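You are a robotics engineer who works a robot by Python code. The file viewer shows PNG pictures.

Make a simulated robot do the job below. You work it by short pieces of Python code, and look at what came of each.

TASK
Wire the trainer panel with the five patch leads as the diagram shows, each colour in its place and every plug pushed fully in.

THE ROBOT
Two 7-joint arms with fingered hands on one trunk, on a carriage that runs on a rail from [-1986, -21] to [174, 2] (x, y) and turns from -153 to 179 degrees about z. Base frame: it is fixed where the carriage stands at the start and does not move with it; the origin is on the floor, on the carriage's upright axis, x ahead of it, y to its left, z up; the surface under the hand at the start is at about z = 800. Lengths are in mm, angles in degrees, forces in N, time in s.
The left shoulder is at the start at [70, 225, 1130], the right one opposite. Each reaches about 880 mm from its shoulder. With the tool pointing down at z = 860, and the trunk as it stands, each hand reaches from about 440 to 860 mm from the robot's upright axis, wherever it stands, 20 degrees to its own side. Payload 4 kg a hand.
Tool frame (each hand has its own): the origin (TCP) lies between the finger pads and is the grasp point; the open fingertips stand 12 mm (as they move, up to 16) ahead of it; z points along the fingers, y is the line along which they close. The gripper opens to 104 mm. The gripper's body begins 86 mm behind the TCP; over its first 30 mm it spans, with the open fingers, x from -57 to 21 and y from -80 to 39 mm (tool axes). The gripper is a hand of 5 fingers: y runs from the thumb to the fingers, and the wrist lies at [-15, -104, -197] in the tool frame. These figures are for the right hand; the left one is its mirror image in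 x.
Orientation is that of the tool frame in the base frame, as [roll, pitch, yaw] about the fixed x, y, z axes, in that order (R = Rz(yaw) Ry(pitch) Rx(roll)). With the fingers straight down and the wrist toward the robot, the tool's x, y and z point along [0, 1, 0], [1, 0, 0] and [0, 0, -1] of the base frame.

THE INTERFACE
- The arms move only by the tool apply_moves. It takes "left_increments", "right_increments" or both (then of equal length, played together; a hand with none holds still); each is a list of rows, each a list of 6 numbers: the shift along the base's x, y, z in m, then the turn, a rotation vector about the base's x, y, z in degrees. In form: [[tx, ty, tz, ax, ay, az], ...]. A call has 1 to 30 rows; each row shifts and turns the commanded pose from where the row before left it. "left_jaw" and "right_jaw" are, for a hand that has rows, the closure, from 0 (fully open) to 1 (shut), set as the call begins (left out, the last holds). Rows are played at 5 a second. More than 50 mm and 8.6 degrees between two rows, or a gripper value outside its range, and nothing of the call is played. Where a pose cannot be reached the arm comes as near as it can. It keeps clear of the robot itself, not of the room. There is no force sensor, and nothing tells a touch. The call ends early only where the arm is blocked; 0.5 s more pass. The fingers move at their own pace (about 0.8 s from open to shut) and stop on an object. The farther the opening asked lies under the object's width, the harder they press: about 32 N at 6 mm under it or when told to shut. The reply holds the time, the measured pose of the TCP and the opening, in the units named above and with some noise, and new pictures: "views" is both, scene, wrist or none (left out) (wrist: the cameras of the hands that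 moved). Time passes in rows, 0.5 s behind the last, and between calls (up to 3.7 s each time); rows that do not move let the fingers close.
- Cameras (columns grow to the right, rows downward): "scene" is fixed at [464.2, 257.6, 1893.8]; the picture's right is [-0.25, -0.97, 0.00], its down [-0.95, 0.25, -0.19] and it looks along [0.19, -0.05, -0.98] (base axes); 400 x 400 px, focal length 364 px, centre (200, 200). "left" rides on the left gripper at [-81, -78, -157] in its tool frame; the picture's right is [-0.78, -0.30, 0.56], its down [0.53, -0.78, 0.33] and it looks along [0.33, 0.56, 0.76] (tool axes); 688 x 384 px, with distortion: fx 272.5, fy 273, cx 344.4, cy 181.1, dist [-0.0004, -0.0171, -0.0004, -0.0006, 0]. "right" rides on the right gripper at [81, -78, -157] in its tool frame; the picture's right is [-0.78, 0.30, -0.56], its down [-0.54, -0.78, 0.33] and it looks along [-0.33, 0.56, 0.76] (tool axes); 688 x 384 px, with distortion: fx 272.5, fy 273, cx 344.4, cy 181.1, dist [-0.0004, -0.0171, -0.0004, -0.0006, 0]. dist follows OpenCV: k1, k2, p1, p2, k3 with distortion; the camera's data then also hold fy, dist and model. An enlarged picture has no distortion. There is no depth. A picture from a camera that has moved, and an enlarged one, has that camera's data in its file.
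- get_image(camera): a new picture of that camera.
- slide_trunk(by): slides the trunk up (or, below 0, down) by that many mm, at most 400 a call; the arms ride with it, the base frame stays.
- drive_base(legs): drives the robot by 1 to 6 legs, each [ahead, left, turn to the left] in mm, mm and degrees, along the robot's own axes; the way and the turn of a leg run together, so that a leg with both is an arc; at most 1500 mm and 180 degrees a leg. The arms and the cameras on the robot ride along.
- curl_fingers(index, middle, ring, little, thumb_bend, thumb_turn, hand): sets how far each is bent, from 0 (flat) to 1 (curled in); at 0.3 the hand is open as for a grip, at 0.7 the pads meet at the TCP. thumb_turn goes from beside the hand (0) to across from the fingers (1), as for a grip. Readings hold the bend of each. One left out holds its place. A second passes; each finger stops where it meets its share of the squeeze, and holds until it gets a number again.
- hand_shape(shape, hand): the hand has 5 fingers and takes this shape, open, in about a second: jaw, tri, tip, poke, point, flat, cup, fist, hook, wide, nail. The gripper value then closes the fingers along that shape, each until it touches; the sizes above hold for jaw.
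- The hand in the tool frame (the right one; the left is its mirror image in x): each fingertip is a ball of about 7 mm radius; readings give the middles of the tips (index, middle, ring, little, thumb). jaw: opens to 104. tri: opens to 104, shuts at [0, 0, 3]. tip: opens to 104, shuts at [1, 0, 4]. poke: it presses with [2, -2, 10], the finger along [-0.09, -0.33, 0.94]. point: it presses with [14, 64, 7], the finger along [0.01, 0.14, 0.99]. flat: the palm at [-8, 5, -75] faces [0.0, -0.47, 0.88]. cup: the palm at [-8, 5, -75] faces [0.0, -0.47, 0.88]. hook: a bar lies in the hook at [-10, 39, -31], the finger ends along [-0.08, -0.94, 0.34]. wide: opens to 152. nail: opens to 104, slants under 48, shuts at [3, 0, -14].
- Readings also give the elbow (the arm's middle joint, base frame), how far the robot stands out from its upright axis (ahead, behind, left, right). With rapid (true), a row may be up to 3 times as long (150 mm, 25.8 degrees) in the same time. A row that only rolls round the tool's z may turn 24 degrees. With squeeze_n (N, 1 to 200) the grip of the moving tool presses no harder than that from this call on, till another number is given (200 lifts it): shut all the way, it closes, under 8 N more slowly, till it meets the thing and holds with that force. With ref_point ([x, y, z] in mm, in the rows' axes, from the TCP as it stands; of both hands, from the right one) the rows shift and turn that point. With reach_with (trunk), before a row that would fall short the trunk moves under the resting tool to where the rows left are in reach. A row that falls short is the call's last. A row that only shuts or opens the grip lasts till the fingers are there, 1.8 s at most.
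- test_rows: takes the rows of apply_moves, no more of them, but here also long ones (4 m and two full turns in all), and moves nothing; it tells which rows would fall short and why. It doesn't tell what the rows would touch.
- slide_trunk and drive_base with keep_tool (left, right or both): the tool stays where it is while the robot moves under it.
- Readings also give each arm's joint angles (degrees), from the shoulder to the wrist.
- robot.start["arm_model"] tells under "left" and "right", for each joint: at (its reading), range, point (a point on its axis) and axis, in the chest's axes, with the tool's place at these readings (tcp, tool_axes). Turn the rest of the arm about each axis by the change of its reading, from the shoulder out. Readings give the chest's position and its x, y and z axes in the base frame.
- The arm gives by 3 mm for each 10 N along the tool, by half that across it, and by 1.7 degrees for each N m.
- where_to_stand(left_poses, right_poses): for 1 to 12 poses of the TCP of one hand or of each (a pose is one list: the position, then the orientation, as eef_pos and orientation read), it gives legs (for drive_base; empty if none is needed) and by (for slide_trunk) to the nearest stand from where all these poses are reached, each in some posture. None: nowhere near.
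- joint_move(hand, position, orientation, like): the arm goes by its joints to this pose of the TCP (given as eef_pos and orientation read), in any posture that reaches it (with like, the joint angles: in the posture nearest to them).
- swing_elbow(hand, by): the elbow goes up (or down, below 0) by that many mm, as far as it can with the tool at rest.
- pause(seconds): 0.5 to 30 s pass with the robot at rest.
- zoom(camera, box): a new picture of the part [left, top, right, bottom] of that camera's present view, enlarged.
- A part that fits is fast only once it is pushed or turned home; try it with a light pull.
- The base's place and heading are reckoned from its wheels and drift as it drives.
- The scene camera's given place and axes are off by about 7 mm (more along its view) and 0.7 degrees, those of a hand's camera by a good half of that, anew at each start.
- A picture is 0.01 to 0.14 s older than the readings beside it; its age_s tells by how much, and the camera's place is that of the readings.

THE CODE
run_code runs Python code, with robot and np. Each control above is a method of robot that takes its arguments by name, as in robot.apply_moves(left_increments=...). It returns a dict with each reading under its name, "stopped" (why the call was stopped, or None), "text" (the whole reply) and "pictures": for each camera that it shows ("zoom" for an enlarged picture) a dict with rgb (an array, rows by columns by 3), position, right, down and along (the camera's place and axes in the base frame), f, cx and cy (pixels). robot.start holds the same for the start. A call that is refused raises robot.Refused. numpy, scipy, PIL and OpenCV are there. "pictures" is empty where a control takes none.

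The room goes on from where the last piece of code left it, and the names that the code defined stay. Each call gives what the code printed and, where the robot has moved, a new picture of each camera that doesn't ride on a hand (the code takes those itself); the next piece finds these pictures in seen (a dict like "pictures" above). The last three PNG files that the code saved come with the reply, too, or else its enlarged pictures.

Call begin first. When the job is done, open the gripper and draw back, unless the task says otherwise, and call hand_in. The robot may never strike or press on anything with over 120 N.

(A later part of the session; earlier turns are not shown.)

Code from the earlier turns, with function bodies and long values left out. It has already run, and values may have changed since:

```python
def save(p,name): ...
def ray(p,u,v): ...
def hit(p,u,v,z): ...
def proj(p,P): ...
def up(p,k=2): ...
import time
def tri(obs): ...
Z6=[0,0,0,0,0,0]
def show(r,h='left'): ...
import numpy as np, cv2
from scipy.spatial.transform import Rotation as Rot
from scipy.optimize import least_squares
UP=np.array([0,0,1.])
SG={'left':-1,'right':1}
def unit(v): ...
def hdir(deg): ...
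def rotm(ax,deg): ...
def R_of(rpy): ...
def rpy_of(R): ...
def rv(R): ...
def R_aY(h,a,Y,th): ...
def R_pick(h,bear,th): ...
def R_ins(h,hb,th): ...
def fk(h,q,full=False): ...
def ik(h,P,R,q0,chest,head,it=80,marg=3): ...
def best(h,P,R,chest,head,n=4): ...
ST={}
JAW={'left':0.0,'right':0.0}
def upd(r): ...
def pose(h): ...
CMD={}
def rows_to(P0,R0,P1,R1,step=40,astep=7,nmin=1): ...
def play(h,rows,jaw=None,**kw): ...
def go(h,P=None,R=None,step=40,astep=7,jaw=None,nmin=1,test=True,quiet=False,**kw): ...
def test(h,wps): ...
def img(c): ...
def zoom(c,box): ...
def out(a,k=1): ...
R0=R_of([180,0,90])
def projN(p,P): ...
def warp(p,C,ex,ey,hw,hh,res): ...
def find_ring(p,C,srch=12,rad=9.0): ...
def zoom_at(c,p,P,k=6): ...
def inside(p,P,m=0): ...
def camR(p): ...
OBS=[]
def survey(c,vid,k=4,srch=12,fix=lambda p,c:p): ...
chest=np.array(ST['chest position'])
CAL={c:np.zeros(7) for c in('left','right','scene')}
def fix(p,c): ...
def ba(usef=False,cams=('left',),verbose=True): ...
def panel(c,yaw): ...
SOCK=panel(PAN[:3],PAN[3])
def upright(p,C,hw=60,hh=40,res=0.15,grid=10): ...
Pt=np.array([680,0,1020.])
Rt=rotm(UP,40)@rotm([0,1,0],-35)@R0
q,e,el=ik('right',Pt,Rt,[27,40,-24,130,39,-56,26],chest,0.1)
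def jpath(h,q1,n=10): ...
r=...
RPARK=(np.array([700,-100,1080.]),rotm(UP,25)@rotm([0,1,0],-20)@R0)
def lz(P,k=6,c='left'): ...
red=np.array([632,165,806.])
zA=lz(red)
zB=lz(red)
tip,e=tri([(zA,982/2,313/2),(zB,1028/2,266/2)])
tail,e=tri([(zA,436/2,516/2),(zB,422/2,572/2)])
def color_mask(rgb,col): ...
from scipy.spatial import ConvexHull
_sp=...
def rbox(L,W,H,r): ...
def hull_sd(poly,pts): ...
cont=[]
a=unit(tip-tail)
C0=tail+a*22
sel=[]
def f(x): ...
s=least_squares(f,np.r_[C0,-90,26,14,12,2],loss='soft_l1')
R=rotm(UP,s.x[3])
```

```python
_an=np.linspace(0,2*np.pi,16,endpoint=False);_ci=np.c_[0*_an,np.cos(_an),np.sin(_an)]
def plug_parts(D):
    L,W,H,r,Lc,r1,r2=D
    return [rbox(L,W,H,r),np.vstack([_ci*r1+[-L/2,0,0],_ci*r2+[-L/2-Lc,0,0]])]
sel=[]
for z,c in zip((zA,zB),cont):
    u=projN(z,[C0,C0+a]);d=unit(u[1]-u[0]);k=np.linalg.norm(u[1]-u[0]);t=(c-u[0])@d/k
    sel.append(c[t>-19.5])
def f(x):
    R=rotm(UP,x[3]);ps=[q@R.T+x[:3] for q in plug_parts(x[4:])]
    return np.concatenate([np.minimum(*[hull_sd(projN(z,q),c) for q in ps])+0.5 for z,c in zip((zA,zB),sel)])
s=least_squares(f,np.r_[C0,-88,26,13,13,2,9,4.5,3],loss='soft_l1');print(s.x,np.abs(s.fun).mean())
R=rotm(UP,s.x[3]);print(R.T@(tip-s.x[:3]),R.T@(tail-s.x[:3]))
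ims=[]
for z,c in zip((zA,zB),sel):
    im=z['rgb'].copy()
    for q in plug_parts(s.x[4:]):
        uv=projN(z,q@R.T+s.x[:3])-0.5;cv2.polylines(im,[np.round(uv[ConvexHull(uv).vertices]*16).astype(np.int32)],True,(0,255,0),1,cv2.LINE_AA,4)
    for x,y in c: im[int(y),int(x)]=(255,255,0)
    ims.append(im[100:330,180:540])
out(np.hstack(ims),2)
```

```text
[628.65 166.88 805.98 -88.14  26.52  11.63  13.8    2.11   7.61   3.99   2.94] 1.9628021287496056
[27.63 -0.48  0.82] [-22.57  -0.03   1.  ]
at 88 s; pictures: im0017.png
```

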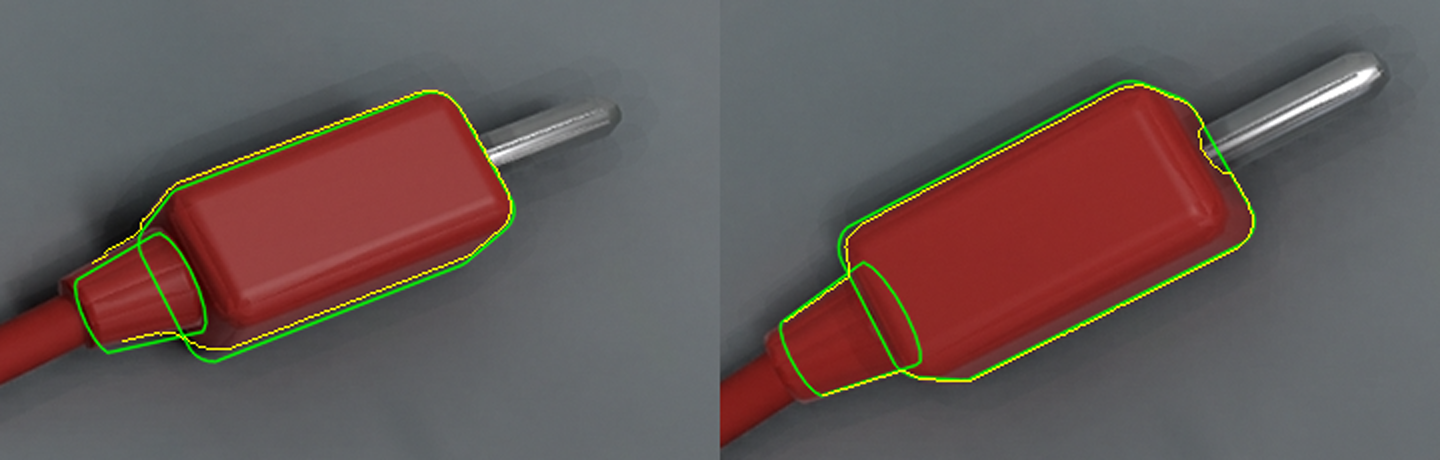

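```python
def fine(h,P,R=None,tol=0.35,n=4,atol=0.3):
    for i in range(n):
        P0,Rr=pose(h);Rt=Rr if R is None else R
        if np.linalg.norm(P0-P)<tol and np.linalg.norm(rv(Rt@Rr.T))<atol: break
        rows=rows_to(P0,Rr,P,Rt,10,3)+[Z6];play(h,rows)
    P0,Rr=pose(h);print('fine',P0,(P0-P).round(2),'ang',0 if R is None else np.linalg.norm(rv(R@Rr.T)).round(2))
PINCH=np.array([0,-0.6,3.3])
def draw_plug(p,C,R,im=None,col=(0,255,0)):
    im=p['rgb'].copy() if im is None else im
    parts=plug_parts([26,12,12,2,9,4.2,2.9])+[np.vstack([_ci*1.8+[13,0,0],_sp*1.8+[26.2,0,0]])]
    for q in parts:
        uv=projN(p,q@R.T+C)-0.5;cv2.polylines(im,[np.round(uv[ConvexHull(uv).vertices]*16).astype(np.int32)],True,col,1,cv2.LINE_AA,4)
    return im
Cp=np.array([628.5,167.2,806.3]);bp=-88.6
TH=43
Rp=R_pick('left',bp,TH);G=Cp-3*hdir(bp);G[2]=808.5
Pp=G-Rp@PINCH
go('left',Pp+[0,0,60],Rp,jaw=0.73)
go('left',Pp+[0,0,18],Rp,step=15);fine('left',Pp+[0,0,18],Rp)
z=lz(Cp+[0,0,8],4);out(draw_plug(z,Cp,rotm(UP,bp)),2);print(ST['left_fingertips'],ST['left_elbow'])
```

```text
left at [629.3 172.4 871.1] err [ 0.3 -0.1  0.2] ang 0.59 q [ 15.  70. -32. 130.  55. -37.  70.] w 28.1
left at [626.8 173.2 828.2] err [-2.2  0.7 -0.7] ang 0.15 q [ 11.  67. -34. 127.  50. -33.  68.] w 28.1
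fine [628.1 173.3 828.4] [-0.87  0.84 -0.51] ang 0.0
[[0.7, 21.0, 4.7], [9.3, -4.1, -47.4], [24.5, -6.3, -54.4], [36.3, -8.3, -62.3], [-0.1, -22.1, 3.4]] [288.6, 534.5, 991.5]
at 93 s; pictures: scene, im0018.png
```

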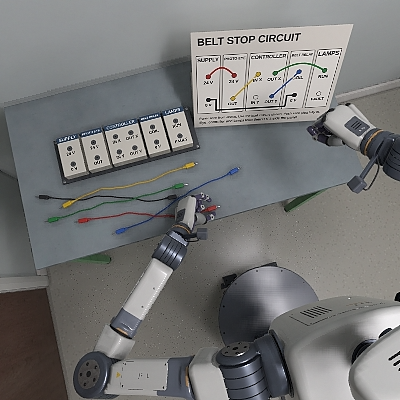

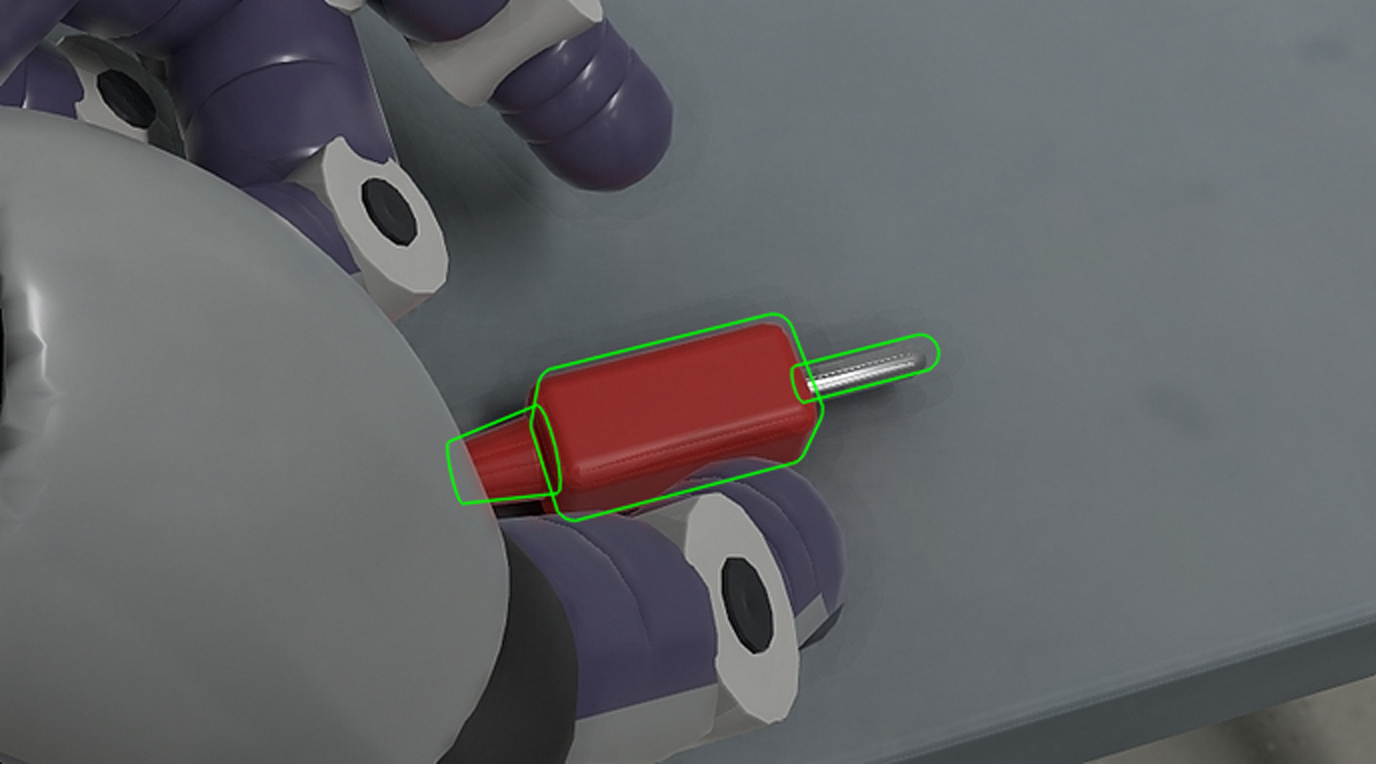

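```python
def pp():
    P,R=pose('left');print(P,ST['left_orientation'],ST['left_joint angles'],ST['chest position'])
pp()
for i in range(3): play('left',[Z6]*2);pp()
for d in ([1,0,0],[1,0,0],[1,0,0],[-1,0,0],[-1,0,0],[-1,0,0],[0,0,1],[0,0,1],[0,0,-1],[0,0,-1],[0,1,0],[0,1,0],[0,-1,0],[0,-1,0]):
    play('left',[list(np.array(d)/1000)+[0,0,0],Z6]);print(d,end=' ');pp()
```

```text
[628.1 173.3 828.4] [-180.0, 43.0, 91.4] [11.5, 66.9, -34.4, 126.6, 50.6, -33.5, 67.5] [174.7, 1.2, 1124.9]
[628.3 173.5 830.3] [-179.9, 43.0, 91.4] [11.6, 67.0, -34.4, 126.7, 50.7, -33.6, 67.6] [174.7, 1.2, 1124.9]
[628.3 173.5 830.4] [-180.0, 43.0, 91.4] [11.6, 67.0, -34.4, 126.7, 50.7, -33.6, 67.6] [174.7, 1.2, 1124.9]
[628.4 173.5 830.4] [-180.0, 43.0, 91.4] [11.6, 67.0, -34.4, 126.7, 50.7, -33.6, 67.6] [174.7, 1.2, 1124.9]
[1, 0, 0] [629.3 172.1 830.2] [-179.9, 43.0, 91.4] [11.8, 66.8, -34.4, 126.5, 50.9, -33.7, 67.4] [174.7, 1.2, 1124.9]
[1, 0, 0] [630.9 172.5 830.1] [-179.9, 43.0, 91.4] [12.0, 66.6, -34.5, 126.3, 51.0, -33.8, 67.3] [174.7, 1.2, 1124.9]
[1, 0, 0] [631.6 172.5 829.3] [-179.9, 43.0, 91.4] [12.3, 66.6, -34.6, 126.1, 51.3, -33.8, 67.0] [174.7, 1.2, 1124.9]
[-1, 0, 0] [630.7 172.2 828.6] [-180.0, 43.0, 91.4] [12.0, 66.7, -34.5, 126.2, 51.2, -33.6, 67.1] [174.7, 1.3, 1124.9]
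[-1, 0, 0] [630.4 172.4 830.1] [-179.9, 42.9, 91.4] [11.8, 66.8, -34.4, 126.5, 50.8, -33.7, 67.4] [174.6, 1.2, 1124.9]
[-1, 0, 0] [628.4 172.7 829.3] [179.9, 43.0, 91.2] [11.6, 66.9, -34.4, 126.6, 50.8, -33.6, 67.5] [174.7, 1.2, 1124.9]
[0, 0, 1] [629.8 173.3 830.4] [-180.0, 43.0, 91.3] [11.7, 67.0, -34.3, 126.7, 50.9, -33.7, 67.6] [174.7, 1.3, 1124.9]
[0, 0, 1] [629.9 173.3 830.5] [-180.0, 43.0, 91.3] [11.7, 67.0, -34.3, 126.7, 50.9, -33.7, 67.6] [174.7, 1.2, 1124.9]
[0, 0, -1] [629.9 173.3 830.5] [179.9, 43.0, 91.2] [11.7, 67.0, -34.3, 126.7, 50.9, -33.7, 67.6] [174.7, 1.2, 1124.9]
[0, 0, -1] [628.3 172.1 829.8] [179.9, 43.0, 91.2] [11.6, 66.9, -34.4, 126.6, 50.8, -33.6, 67.5] [174.7, 1.3, 1124.9]
[0, 1, 0] [628.2 172.  829.8] [-180.0, 43.0, 91.3] [11.6, 66.9, -34.4, 126.6, 50.8, -33.6, 67.5] [174.7, 1.2, 1124.9]
[0, 1, 0] [627.4 173.8 829.7] [179.9, 43.0, 91.2] [11.4, 67.3, -34.3, 126.7, 50.9, -33.3, 67.5] [174.7, 1.3, 1124.9]
[0, -1, 0] [628.3 172.6 830.2] [-180.0, 43.0, 91.3] [11.6, 66.9, -34.3, 126.6, 50.8, -33.6, 67.5] [174.7, 1.3, 1124.9]
[0, -1, 0] [628.6 171.  830. ] [179.9, 43.0, 91.2] [11.6, 66.8, -34.3, 126.7, 50.5, -33.8, 67.6] [174.7, 1.2, 1124.9]
at 102 s; pictures: scene
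```

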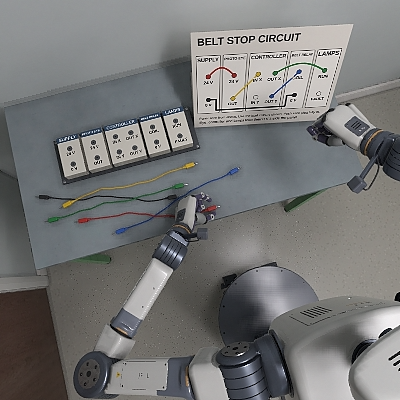

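```python
lib4=r'''
def play(h,rows,jaw=None,**kw):
    r=None
    for i in range(0,len(rows),30):
        rr=[[float(x) for x in q] for q in rows[i:i+30]]
        a={h+'_increments':rr}
        if jaw is not None: a[h+'_jaw']=float(jaw); JAW[h]=jaw
        r=upd(robot.apply_moves(**a,**kw))
        P,R=CMD[h]
        for q in rr: P=P+np.array(q[:3])*1000;R=Rot.from_rotvec(np.radians(q[3:])).as_matrix()@R
        CMD[h]=(P,R)
        if r['stopped'] or np.linalg.norm(pose(h)[0]-P)>15:
            print('STOPPED/SHORT',r['stopped'],r['text'].splitlines()[-1],pose(h)[0]-P);CMD[h]=pose(h);raise RuntimeError('short')
    return r
def rep(h):
    P1,R1=pose(h);P,R=CMD[h]
    print(h,'at',P1,'err',(P1-P).round(1),'ang',rv(R1@R.T).round(1),'q',np.round(ST[h+'_joint angles']).astype(int),'w',ST[h+'_width'])
def go(h,P=None,R=None,step=40,astep=7,jaw=None,nmin=1,quiet=False,hold=0,**kw):
    P0,R0=CMD[h]
    P=P0 if P is None else np.array(P,float); R=R0 if R is None else R
    r=play(h,rows_to(P0,R0,P,R,step,astep,nmin)+[Z6]*hold,jaw,**kw)
    if not quiet: rep(h)
    return r
def rel(h,d,**kw): return go(h,CMD[h][0]+np.array(d,float),**kw)
def tips(h='left'):
    P,R=pose(h);f=np.array(ST[h+'_fingertips']);return P+R@f[0],P+R@f[4]
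'''
open('lib4.py','w').write(lib4);exec(lib4)
CMD['left']=(np.array([628.7,172.5,829.8]),Rp);CMD['right']=pose('right')
for dz in (6,2,0,-1.5):
    go('left',Pp+[0,0,dz],Rp,step=4,hold=1);print(dz,tips(),ST['left_bend'],ST['left_fingertips'][3])
z=lz(Cp,4);out(draw_plug(z,Cp,rotm(UP,bp)),1.5)
```

```text
left at [628.3 172.6 816. ] err [-0.7  0.1 -0.9] ang [ 0.   0.  -0.1] q [ 11  66 -35 125  50 -32  67] w 28.1
6 (array([649.36, 170.38, 812.09]), array([606.26, 169.71, 813.58])) [0.58, 0.93, 0.95, 0.96, 0.59, 1.0] [36.3, -8.3, -62.3]
left at [626.9 172.2 812.9] err [-2.1 -0.3 -0. ] ang [ 0.  -0.1 -0.1] q [ 10  66 -35 125  49 -32  67] w 28.1
2 (array([647.96, 169.97, 809.01]), array([604.86, 169.32, 810.45])) [0.58, 0.93, 0.95, 0.96, 0.59, 1.0] [36.3, -8.3, -62.3]
left at [627.7 172.7 811.9] err [-1.3  0.2  1. ] ang [ 0.  -0.1 -0.1] q [ 10  66 -35 125  49 -32  66] w 28.1
0 (array([648.76, 170.47, 808.01]), array([606.09, 168.51, 810.68])) [0.58, 0.93, 0.95, 0.96, 0.59, 1.0] [36.3, -8.3, -62.3]
left at [627.7 172.3 811.6] err [-1.3 -0.2  2.2] ang [ 0.  -0.1 -0.2] q [ 10  66 -35 125  49 -32  66] w 28.0
-1.5 (array([648.76, 170.06, 807.74]), array([606.09, 168.12, 810.35])) [0.59, 0.93, 0.95, 0.96, 0.59, 1.0] [36.3, -8.3, -62.3]
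at 105 s; pictures: scene, im0019.png
```

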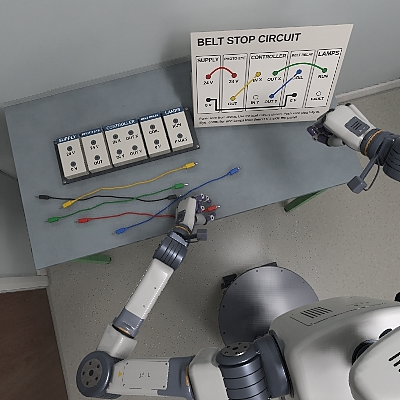

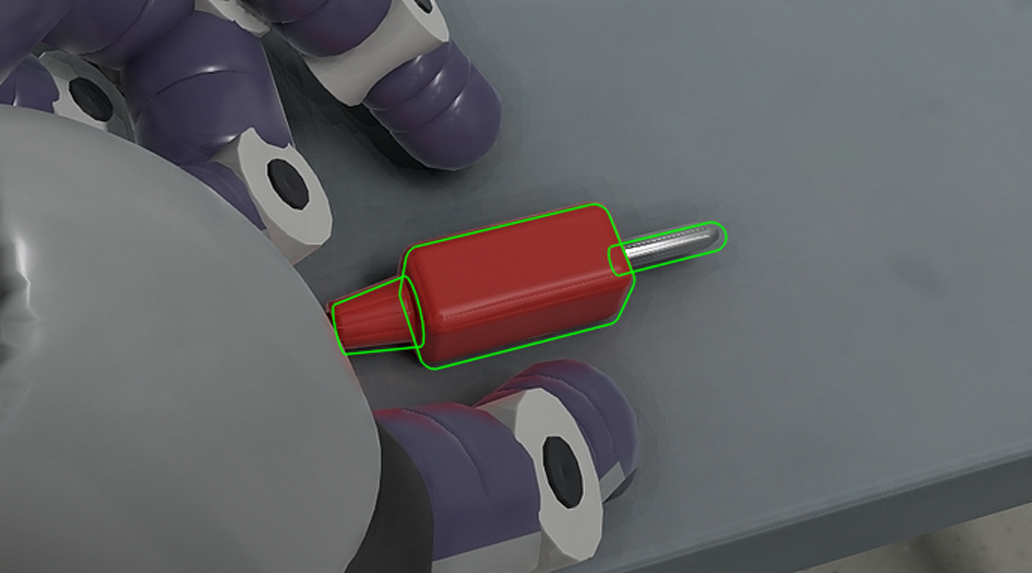

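```python
go('left',Pp+[0.5,0,0.7],Rp,step=4,hold=1)
play('left',[Z6]*2,jaw=0.82);print(tips(),ST['left_width'])
play('left',[Z6],jaw=1.0,squeeze_n=6);play('left',[Z6]*3);rep('left');print(tips(),ST['left_fingertips'])
z=lz(Cp,5);out(draw_plug(z,Cp,rotm(UP,bp)),1.5)
```

```text
left at [628.1 171.1 812.5] err [-1.4 -1.4  0.9] ang [-0.   0.1 -0.1] q [ 10  65 -35 125  49 -32  66] w 29.3
(array([642.26, 169.8 , 809.69]), array([612.37, 168.86, 810.64])) 17.3
left at [628.5 172.1 811.8] err [-1.  -0.4  0.2] ang [-0.   0.1 -0.1] q [ 10  65 -35 125  49 -32  66] w 11.7
(array([638.77, 169.16, 809.69]), array([615.75, 169.66, 812.45])) [[-0.9, 10.2, 3.7], [7.4, -3.0, -52.3], [25.3, -7.3, -59.4], [36.5, -7.2, -65.7], [-2.0, -12.8, 1.0]]
at 108 s; pictures: scene, im0020.png
```

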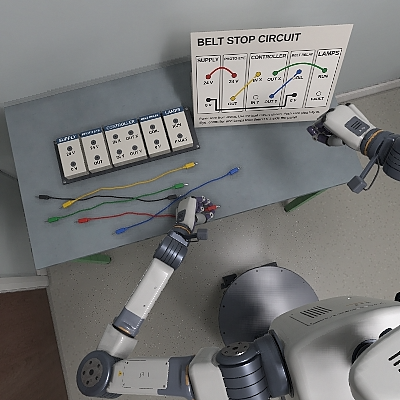

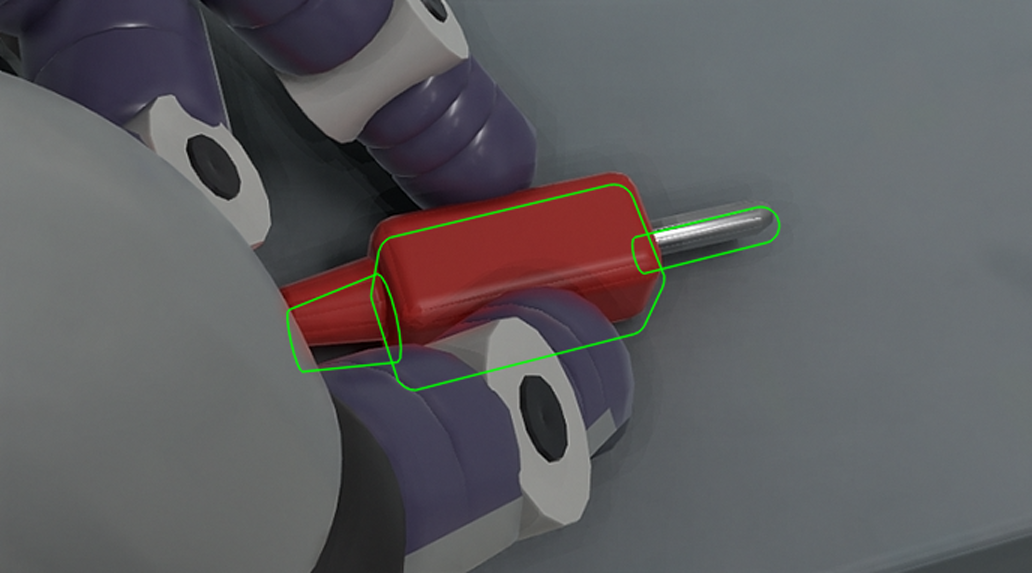

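```python
rel('left',[0,0,10],step=3);rel('left',[0,0,30],step=8,hold=1);print(ST['left_fingertips'])
def tcpz(k=5,off=(0,0,0),c='left'):
    P,R=pose('left');return lz(P+R@np.array(off,float),k,c)
z=tcpz(5);out(z,1.5)
p=zoom('scene',[170,180,240,240]);out(p,1.5)
```

```text
left at [629.4 170.8 821. ] err [-0.1 -1.7 -0.6] ang [ 0.   0.  -0.1] q [ 11  66 -35 126  50 -33  67] w 11.6
left at [628.4 172.5 851.7] err [-1.1  0.   0.1] ang [ 0.1  0.1 -0.2] q [ 13  68 -33 129  53 -36  68] w 12.4
[[-0.9, 10.2, 3.7], [9.0, -3.3, -52.4], [25.1, -6.8, -61.2], [36.9, -7.0, -66.9], [-0.4, -13.3, 2.1]]
at 110 s; pictures: scene, im0021.png, im0022.png
```

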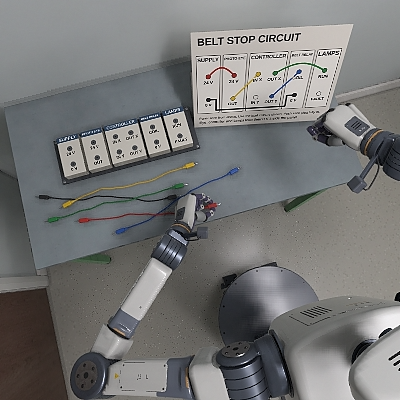

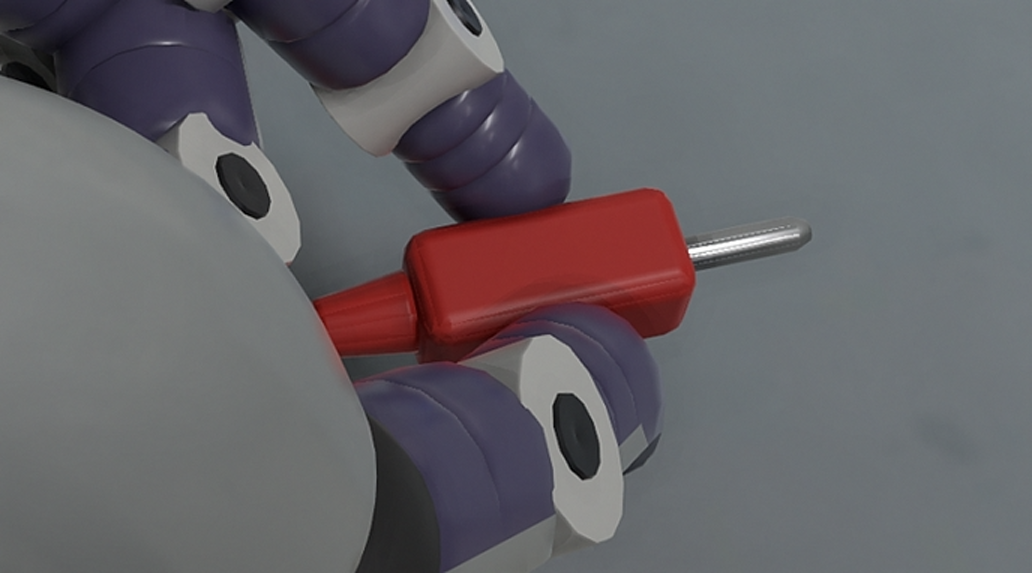

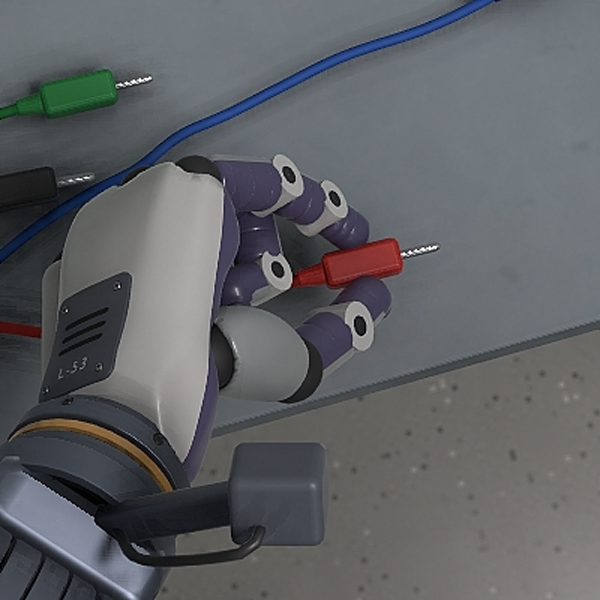

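```python
play('left',[Z6]*3,jaw=1.0,squeeze_n=14);print(ST['left_fingertips'],ST['left_width'])
go('left',[650,250,950],step=20)
print(ST['left_fingertips'],ST['left_width'])
z=tcpz(5);out(z)
p=img('right');out(p,1.5)
for P in [(700,350,812),(700,550,812),(780,500,812),(800,660,812),(880,380,854)]:
    s=''
    for b in range(-180,180,30):
        bb=best('left',P,R_pick('left',b,43),np.array([174,1,1130.]),0,2);s+=' %d:%s'%(b,'--' if bb[0] else int(-bb[1]))
    print(P,s)
```

```text
[[-0.9, 10.2, 3.7], [9.0, -2.8, -57.8], [24.5, -5.4, -63.5], [37.3, -5.7, -69.8], [-0.6, -12.9, 3.5]] 8.5
left at [648.8 249.5 950.9] err [-1.2 -0.5  0.9] ang [ 0.  0. -0.] q [ 20  86 -26 125  90 -33  49] w 7.7
[[-0.9, 10.2, 3.7], [9.0, -2.8, -57.8], [24.5, -5.4, -63.5], [37.3, -5.7, -69.8], [-0.6, -12.9, 3.5]] 7.7
(700, 350, 812)  -180:-- -150:13 -120:34 -90:50 -60:31 -30:20 0:21 30:11 60:4 90:3 120:-- 150:--
(700, 550, 812)  -180:-- -150:-- -120:-- -90:36 -60:51 -30:43 0:32 30:16 60:10 90:16 120:-- 150:--
(780, 500, 812)  -180:-- -150:-- -120:-- -90:39 -60:54 -30:48 0:28 30:14 60:12 90:-- 120:-- 150:--
(800, 660, 812)  -180:-- -150:-- -120:-- -90:-- -60:-- -30:58 0:42 30:28 60:21 90:-- 120:-- 150:--
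(880, 380, 854)  -180:-- -150:-- -120:-- -90:42 -60:55 -30:39 0:20 30:10 60:-- 90:-- 120:-- 150:--
at 113 s; pictures: scene, im0023.png, im0024.png
```

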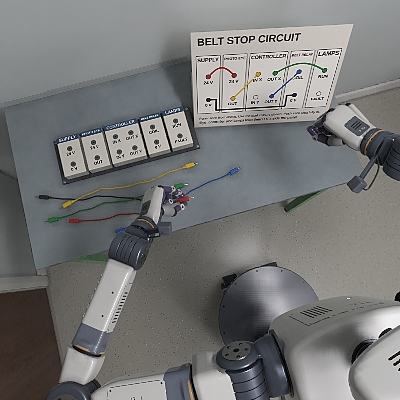

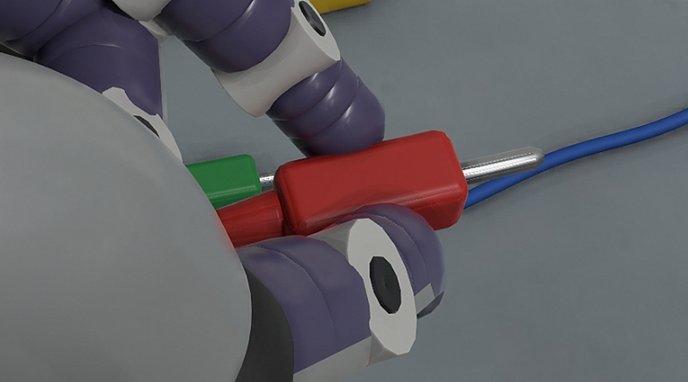

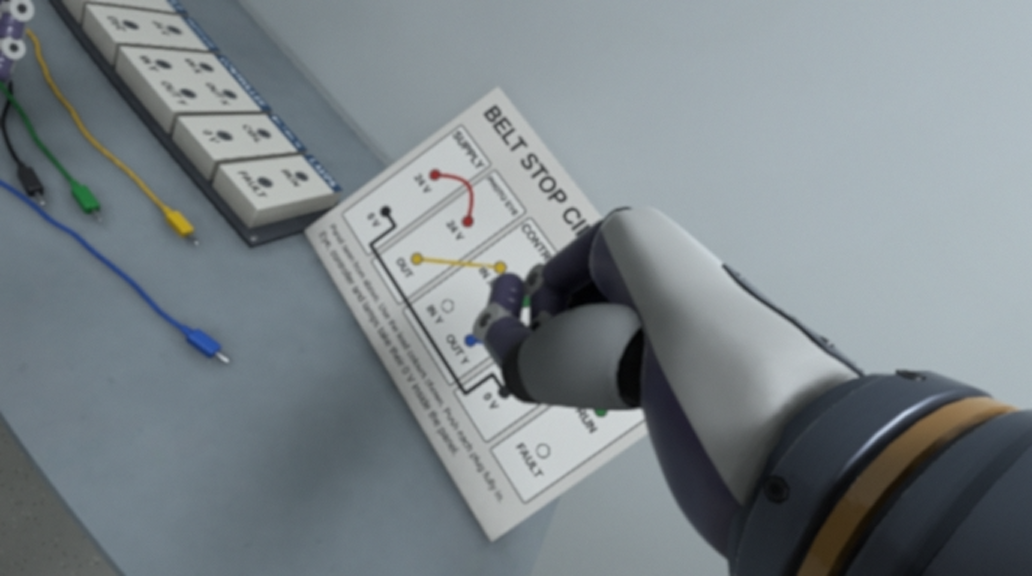

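```python
def Rview(yaw,pit=-45): return rotm(UP,yaw)@rotm([0,1,0],pit)@R0
go('left',[700,330,960],step=20)
print(test('right',[((740,20,930),Rview(55))]))
go('right',[740,20,930],Rview(55))
p=img('right');out(p,2)
z=tcpz(6,c='right');out(z,1.5)
```

```text
left at [700.5 329.5 959.6] err [ 0.5 -0.5 -0.4] ang [-0.1  0.1 -0.1] q [ 23  81 -22 106 108 -44  26] w 7.7
every row is in reach
right fingertips at the last pose, as now bent (base frame): [[710.0, -17.0, 968.0], [722.0, -25.0, 966.0], [731.0, -39.0, 968.0], [739.0, -48.0, 971.0], [724.0, 28.0, 957.0]]
right at [739.1  18.9 929.2] err [-0.9 -1.1 -0.8] ang [ 0.5  0.3 -0.1] q [ 59  44 -75 110  22 -12  46] w 0.1
at 116 s; pictures: scene, im0025.png, im0026.png
```

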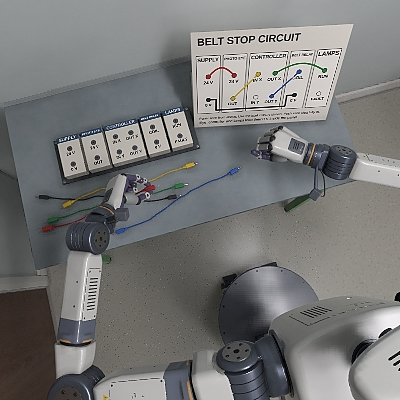

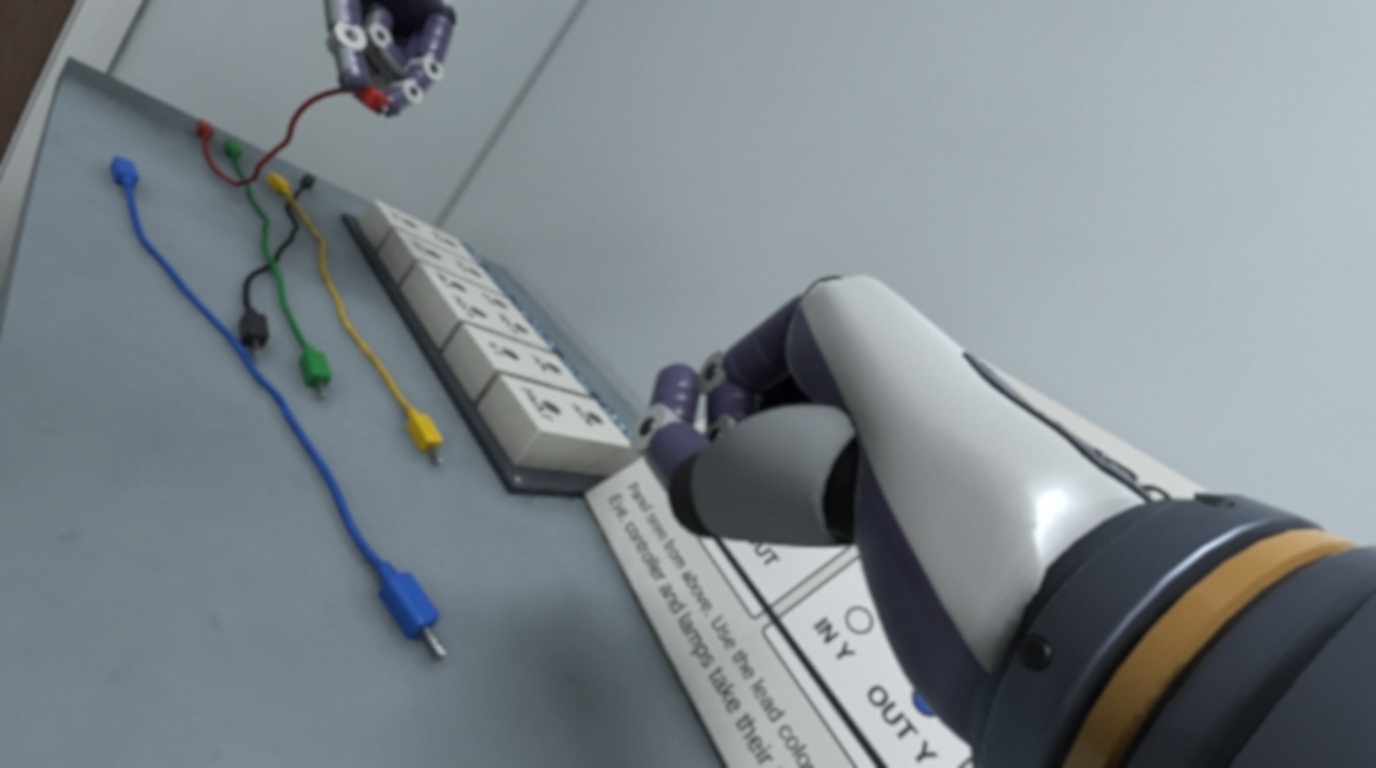

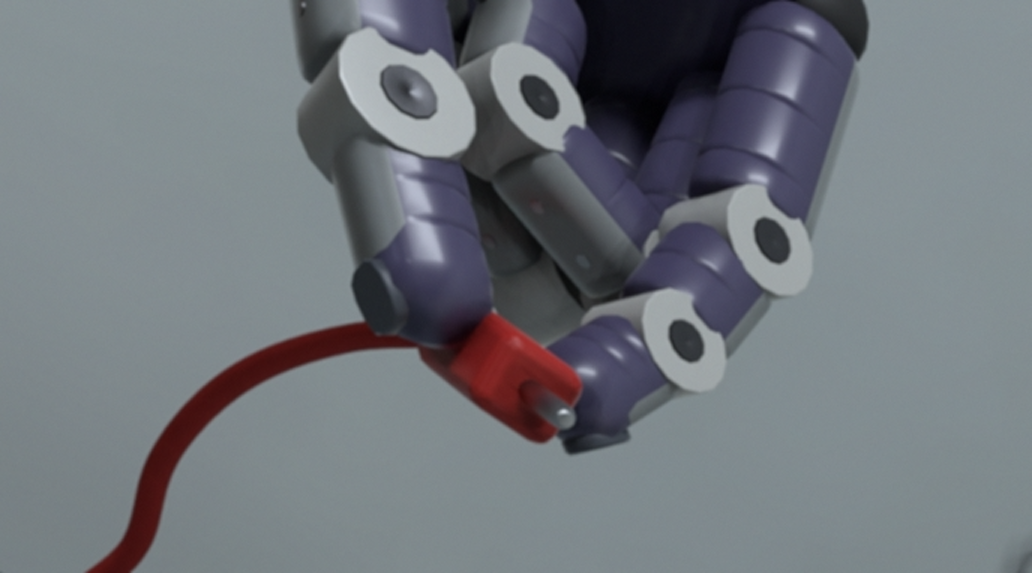

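```python
S=SOCK['S24']
w1=((790,400,970),R_ins('left',80,TH));w2=(S+[-10,-10,90],R_ins('left',50,TH))
print(test('left',[w1,w2]))
go('left',*w1,step=20,astep=6);go('left',*w2,step=20,astep=5)
go('right',[770,90,930],Rview(55))
p=img('right');out(p,2)
z=tcpz(4);out(z,1.5);print(ST['left_fingertips'])
```

```text
every row is in reach
left fingertips at the last pose, as now bent (base frame): [[908.0, 521.0, 929.0], [874.0, 499.0, 978.0], [877.0, 505.0, 995.0], [878.0, 509.0, 1007.0], [890.0, 534.0, 929.0]]
left at [789.1 399.  968.5] err [-0.9 -1.  -1.5] ang [ 0.3  0.  -0. ] q [ 61  55 -55 108  21 -90  12] w 10.1
left at [899.3 525.6 932.3] err [-1.3  1.   0.5] ang [0.5 0.2 0.1] q [ 63  60 -56  72  58 -40 -42] w 8.0
right at [768.8  89.1 929.2] err [-1.2 -0.9 -0.8] ang [ 0.4  0.4 -0.2] q [ 60  30 -75 100  21 -16  45] w 0.1
[[-0.9, 10.2, 3.7], [8.1, -1.7, -57.9], [25.0, -3.8, -65.2], [37.3, -5.7, -69.8], [-1.4, -11.9, 2.6]]
at 123 s; pictures: scene, im0027.png, im0028.png
```

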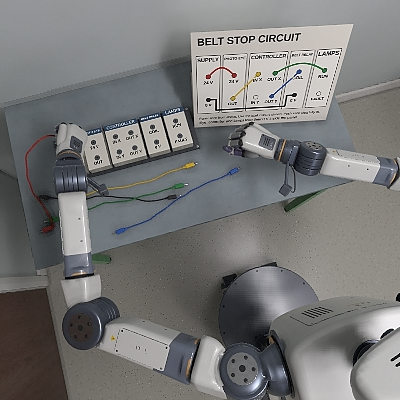

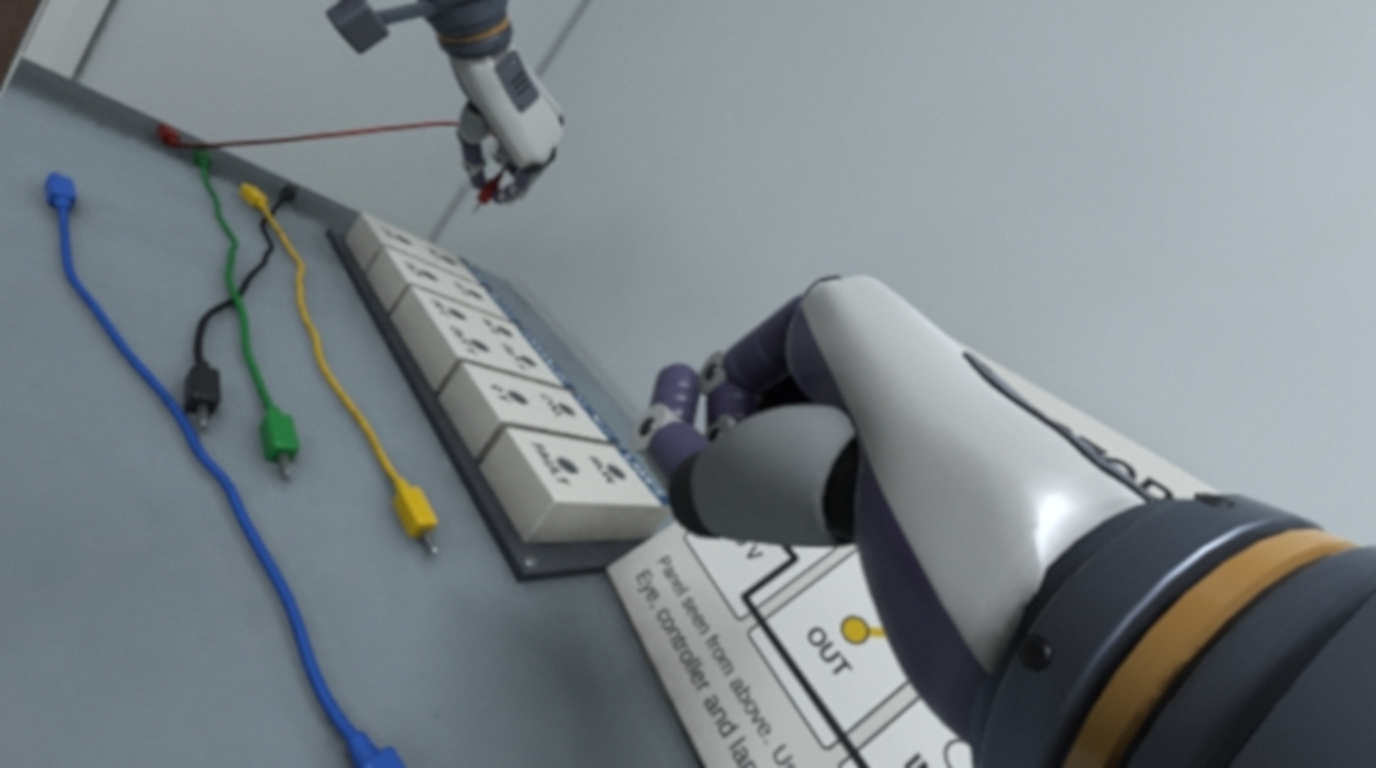

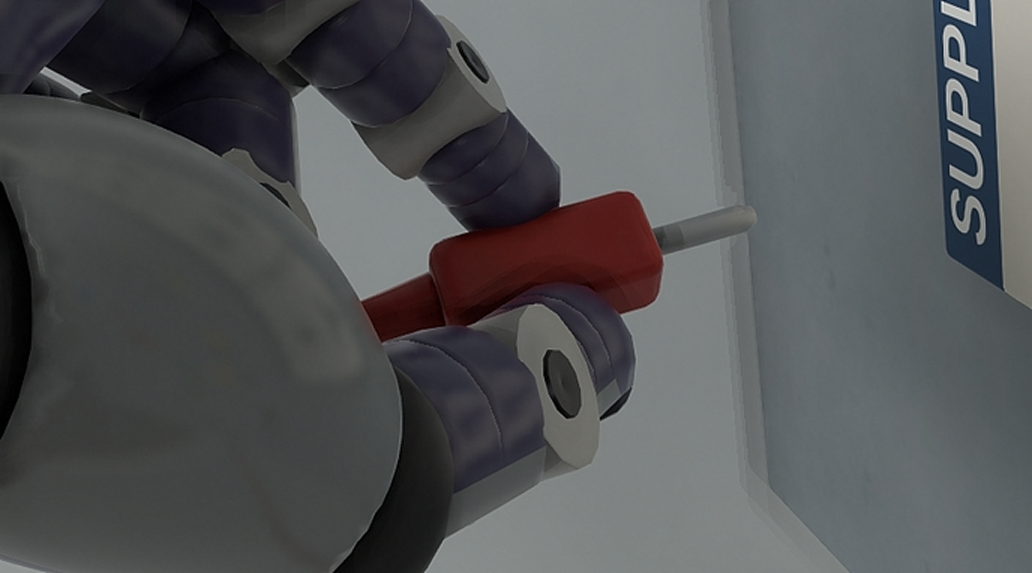

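```python
survey('right',0,5)
for i,(P,R) in enumerate([((780,150,980),Rview(45,-25)),((760,200,1000),Rview(30,-5)),((780,120,930),Rview(50,-40))]):
    go('right',P,R,hold=1);survey('right',1+i,5)
survey('scene',1,5)
def calib(c,usef=False,w=(0.1,0.5)):
    ob=[o for o in OBS if o['c']==c]
    def f(k,pri=True):
        Rm=Rot.from_rotvec(np.radians(k[3:6])).as_matrix();res=[]
        for o in ob:
            q=Rm.T@(o['R'].T@(SOCK[o['n']]-o['pos'])-k[:3]);res+=list((q[:2]/q[2]-o['xy'])*q[2])
        return np.r_[res,k[:3]*w[0],k[3:6]*w[1]] if pri else np.array(res)
    s=least_squares(f,np.zeros(6),loss='soft_l1',f_scale=0.5);e=f(s.x,False).reshape(-1,2)
    for v in sorted({o['vid'] for o in ob}):
        m=np.array([o['vid']==v for o in ob]);print(c,v,e[m].mean(0),e[m].std(0))
    CAL[c]=np.r_[s.x,0];print(CAL[c])
calib('right');calib('scene',w=(0.03,0.3))
def sview(box=(0,80,260,280),k=2.2):
    p=fix(zoom('scene',box),'scene');out(p,k);return p
ps=sview((0,100,170,270))
```

```text
right 0 [('P24', 7.44), ('POUT', 7.47), ('INX', 7.42), ('INY', 7.46), ('OUTX', 7.45), ('OUTY', 7.47), ('COIL', 7.47), ('B0', 7.52), ('RUN', 7.52), ('FAULT', 7.57)]
right at [780.5 149.  980.2] err [ 0.5 -1.   0.2] ang [ 0.2  0.1 -0. ] q [ 82  15 -83  94  41 -46  48] w 0.1
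right 1 [('S24', 7.71), ('S0', 7.71), ('P24', 7.71), ('POUT', 7.74), ('INX', 7.72), ('INY', 7.75), ('OUTX', 7.73), ('OUTY', 7.76), ('COIL', 7.75), ('B0', 7.78), ('RUN', 7.76), ('FAULT', 7.79)]
right at [759.7 199.8 999.5] err [-0.3 -0.2 -0.5] ang [ 0.2  0.3 -0.3] q [ 93  -4 -83  75  59 -70  53] w 0.1
right 2 [('S24', 7.77), ('S0', 7.79), ('P24', 7.76), ('POUT', 7.79), ('INX', 7.75), ('INY', 7.78), ('OUTX', 7.75), ('OUTY', 7.77), ('COIL', 7.74), ('B0', 7.77)]
right at [781.  120.3 930. ] err [ 1.   0.3 -0. ] ang [ 0.5  0.4 -0.3] q [ 69  25 -82  98  14 -26  60] w 0.1
right 3 [('S24', 7.52), ('S0', 7.5), ('P24', 7.45), ('POUT', 7.48), ('INX', 7.51), ('INY', 7.55), ('OUTX', 7.53), ('OUTY', 7.57), ('COIL', 7.57), ('B0', 7.6), ('RUN', 7.61), ('FAULT', 7.64)]
scene 1 [('P24', 8.09), ('POUT', 8.09), ('INX', 8.1), ('INY', 8.08), ('OUTX', 8.07), ('OUTY', 8.07), ('COIL', 8.09), ('B0', 8.08), ('RUN', 8.08), ('FAULT', 8.05)]
right 0 [ 0.27 -0.28] [0.23 0.11]
right 1 [-0.34  1.11] [0.15 0.13]
right 2 [ 0.47 -0.01] [0.3  0.11]
right 3 [-0.18 -0.3 ] [0.18 0.1 ]
[ 3.21 -3.57 -3.57 -0.16  0.06  0.27  0.  ]
scene 0 [ 0.01 -0.  ] [0.04 0.01]
scene 1 [-0.01  0.01] [0.02 0.01]
[-4.01  0.4  -0.23 -0.28  0.71  0.42  0.  ]
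at 128 s; pictures: scene, im0029.png
```

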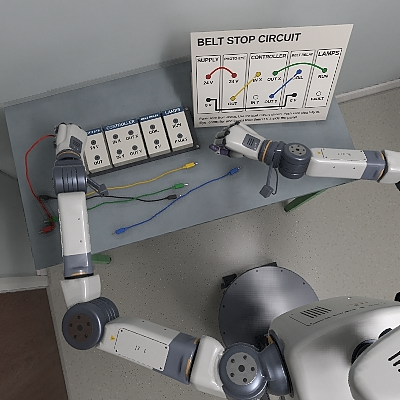

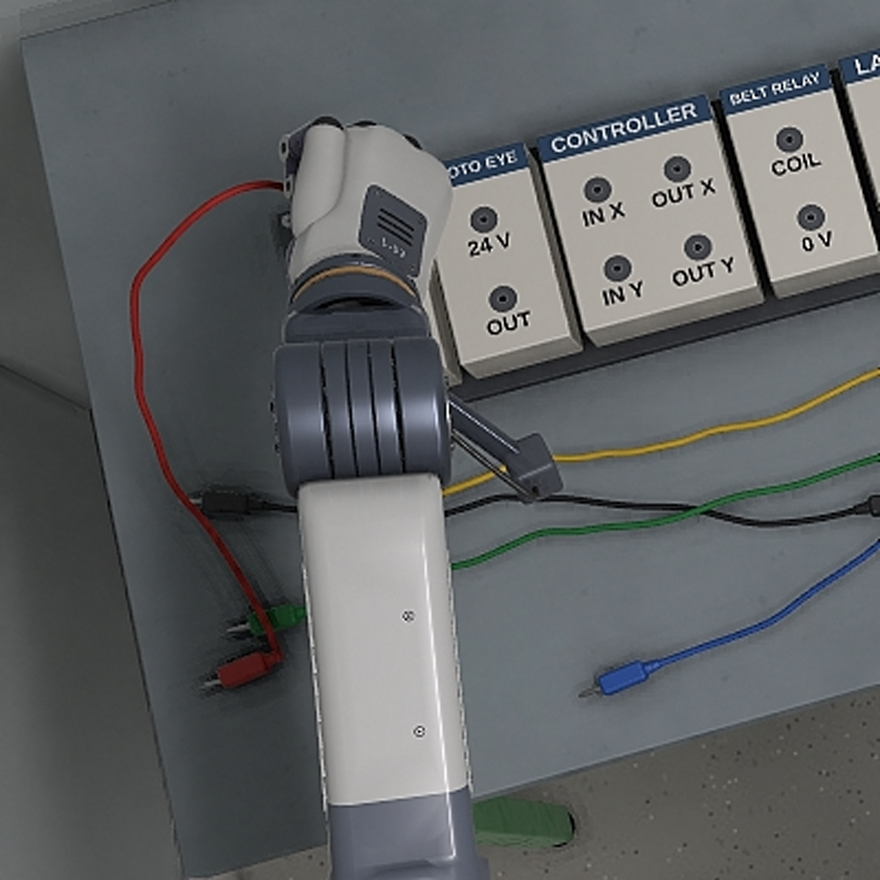

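```python
lib5=r'''
DIM=[26,12,12,2,9,4.2,2.9]
PARTS=plug_parts(DIM);PIN=np.vstack([_ci*1.7+[13,0,0],_sp*1.7+[26.3,0,0]])
def fit_plug(zs,col,C,R,prior=0.02,planar=False,pin=True,clicks=None):
    """zs: zoom pictures; C,R: first guess (x axis = pin). clicks: list of (picture, axial position, u, v)"""
    C=np.array(C,float)
    def ap(x):
        if planar: return C+[x[0],x[1],0],rotm(UP,x[5])@R
        return C+x[:3],R@Rot.from_rotvec(np.radians(x[3:])).as_matrix()
    conts=[]
    for z in zs:
        m=cv2.morphologyEx(color_mask(z['rgb'],col),cv2.MORPH_OPEN,np.ones((3,3),np.uint8))
        cs=[c[:,0]+0.5 for c in cv2.findContours(m,cv2.RETR_EXTERNAL,cv2.CHAIN_APPROX_NONE)[0] if len(c)>40]
        conts.append(np.vstack(cs)[::2] if cs else np.zeros((0,2)))
    sc=[np.linalg.norm(C-z['position'])/z['f'] for z in zs]
    def sd(x,pts):
        c,r=ap(x);o=[]
        for z,q,k in zip(zs,pts,sc):
            if len(q): o.append((np.minimum(*[hull_sd(projN(z,p@r.T+c),q) for p in PARTS])+0.5)*k)
            else: o.append(np.zeros(0))
        return o
    def ck(x):
        if not clicks: return np.zeros(0)
        c,r=ap(x);return np.concatenate([(projN(z,c+r[:,0]*t)[0]-[u,v])*np.linalg.norm(c-z['position'])/z['f']*4 for z,t,u,v in clicks])
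    x=np.zeros(6);pw=np.array([1,1,1,0.6,0.4,0.4])*prior*10
    if clicks: x=least_squares(lambda x:np.r_[ck(x),x*pw],x).x
    pe=[np.zeros((0,2)) for z in zs]
    def pd(x):
        c,r=ap(x);return np.concatenate([hull_sd(projN(z,PIN@r.T+c),q)*k*1.5 for z,q,k in zip(zs,pe,sc) if len(q)]+[np.zeros(0)])
    for it,th in enumerate((5,3,2,1.2,0.7,0.5,0.4) if not clicks else (1.2,0.8,0.6,0.5,0.5,0.4)):
        c,r=ap(x);pts=[]
        for z,q,d in zip(zs,conts,sd(x,conts)):
            if len(q)==0: pts.append(q);continue
            u=projN(z,[c,c+r[:,0]]);dd=u[1]-u[0];t=(q-u[0])@dd/(dd@dd)
            pts.append(q[(d<th*1.5)&(d>-th)&(t>-19)])
        if pin and it>=4:
            for i,z in enumerate(zs):
                g=cv2.GaussianBlur(z['rgb'].astype(np.float32),(0,0),0.8);u=projN(z,[c+r[:,0]*t for t in (17,26.3)]);d=unit(u[1]-u[0]);n=np.array([-d[1],d[0]]);rad=1.7/sc[i]
                if np.linalg.norm(u[1]-u[0])*sc[i]<5: continue
                sm=[(u[0]+(u[1]-u[0])*t+s*n*rad,s*n) for t in np.linspace(0,1,10) for s in(1,-1)]+[(u[1]+rad*(d*np.cos(a)+n*np.sin(a)),d*np.cos(a)+n*np.sin(a)) for a in np.linspace(-1.2,1.2,9)]
                ts=np.arange(-0.6,0.9,0.05)/sc[i];e=[]
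                for p0,nn in sm:
                    xy=(p0+ts[:,None]*nn-0.5).astype(np.float32);pr=cv2.remap(g,xy[None,:,0],xy[None,:,1],cv2.INTER_LINEAR)[0]
                    gr=np.linalg.norm(np.gradient(pr,axis=0),axis=1)/(0.05/sc[i]);k=gr.argmax()
                    if gr[k]>4 and 0<k<len(ts)-1: e.append(p0+ts[k]*nn)
                pe[i]=np.array(e).reshape(-1,2)
        s=least_squares(lambda x:np.r_[np.concatenate(sd(x,pts)),pd(x),ck(x),x*pw],x,loss='soft_l1',f_scale=th/3,diff_step=None,x_scale=1.0,max_nfev=25);x=s.x
    c,r=ap(x);e=np.concatenate(sd(x,pts))
    return c,r,(round(float(np.abs(e).mean()),2),[len(q) for q in pts],[len(q) for q in pe])
def draw_plug(p,C,R,im=None,col=(0,255,255)):
    im=p['rgb'].copy() if im is None else im
    for q in PARTS+[PIN]:
        uv=projN(p,q@R.T+C)-0.5;h=uv[ConvexHull(uv).vertices];h=np.vstack([h,h[:1]])
        s=np.r_[0,np.cumsum(np.linalg.norm(np.diff(h,axis=0),axis=1))]
        for t in np.arange(0,s[-1],5):
            x,y=int(round(np.interp(t,s,h[:,0]))),int(round(np.interp(t,s,h[:,1])))
            if 0<=y<im.shape[0] and 0<=x<im.shape[1]: im[y,x]=col
    return im
def bright(im,g=0.75): return (255*(im/255.)**g).astype(np.uint8)
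def side(ims,k=1):
    H=min(i.shape[0] for i in ims);return out(np.hstack([i[:H] for i in ims]),k)
'''
open('lib5.py','w').write(lib5);exec(lib5)
go('left',S+[-3,-3,60],step=10,hold=2)
P,R=pose('left')
def nominal(th=TH,back=3,low=3):
    a=np.array([-np.cos(np.radians(th)),0,np.sin(np.radians(th))]);y=np.array([0,1.,0]);up_=np.cross(a,y)
    Rn=np.c_[a,y,up_];dn=np.array([np.sin(np.radians(th)),0,np.cos(np.radians(th))])
    return PINCH+a*back+dn*low,Rn
c0,r0=nominal()
zl=lz(P+R@c0+[0,0,-12],4.5);zr=lz(P+R@c0+[0,0,-12],6,'right')
t0=time.time();c,r,q=fit_plug([zl,zr],'red',P+R@c0,R@r0);print(q,time.time()-t0)
print('centre in tool',R.T@(c-P),'axis',r[:,0],'tip',c+28*r[:,0]-S)
side([bright(draw_plug(z,c,r)) for z in (zl,zr)])
```

```text
left at [906.2 532.5 902.1] err [-1.4  0.9  0.3] ang [0.5 0.2 0.2] q [ 62  58 -57  68  59 -36 -44] w 9.7
(0.16, [126, 35], [20, 29]) 1.7861897945404053
centre in tool [0.55 2.07 7.78] axis [-0.11 -0.09 -0.99] tip [-1.95 -1.36 27.7 ]
at 129 s; pictures: scene, im0030.png
```

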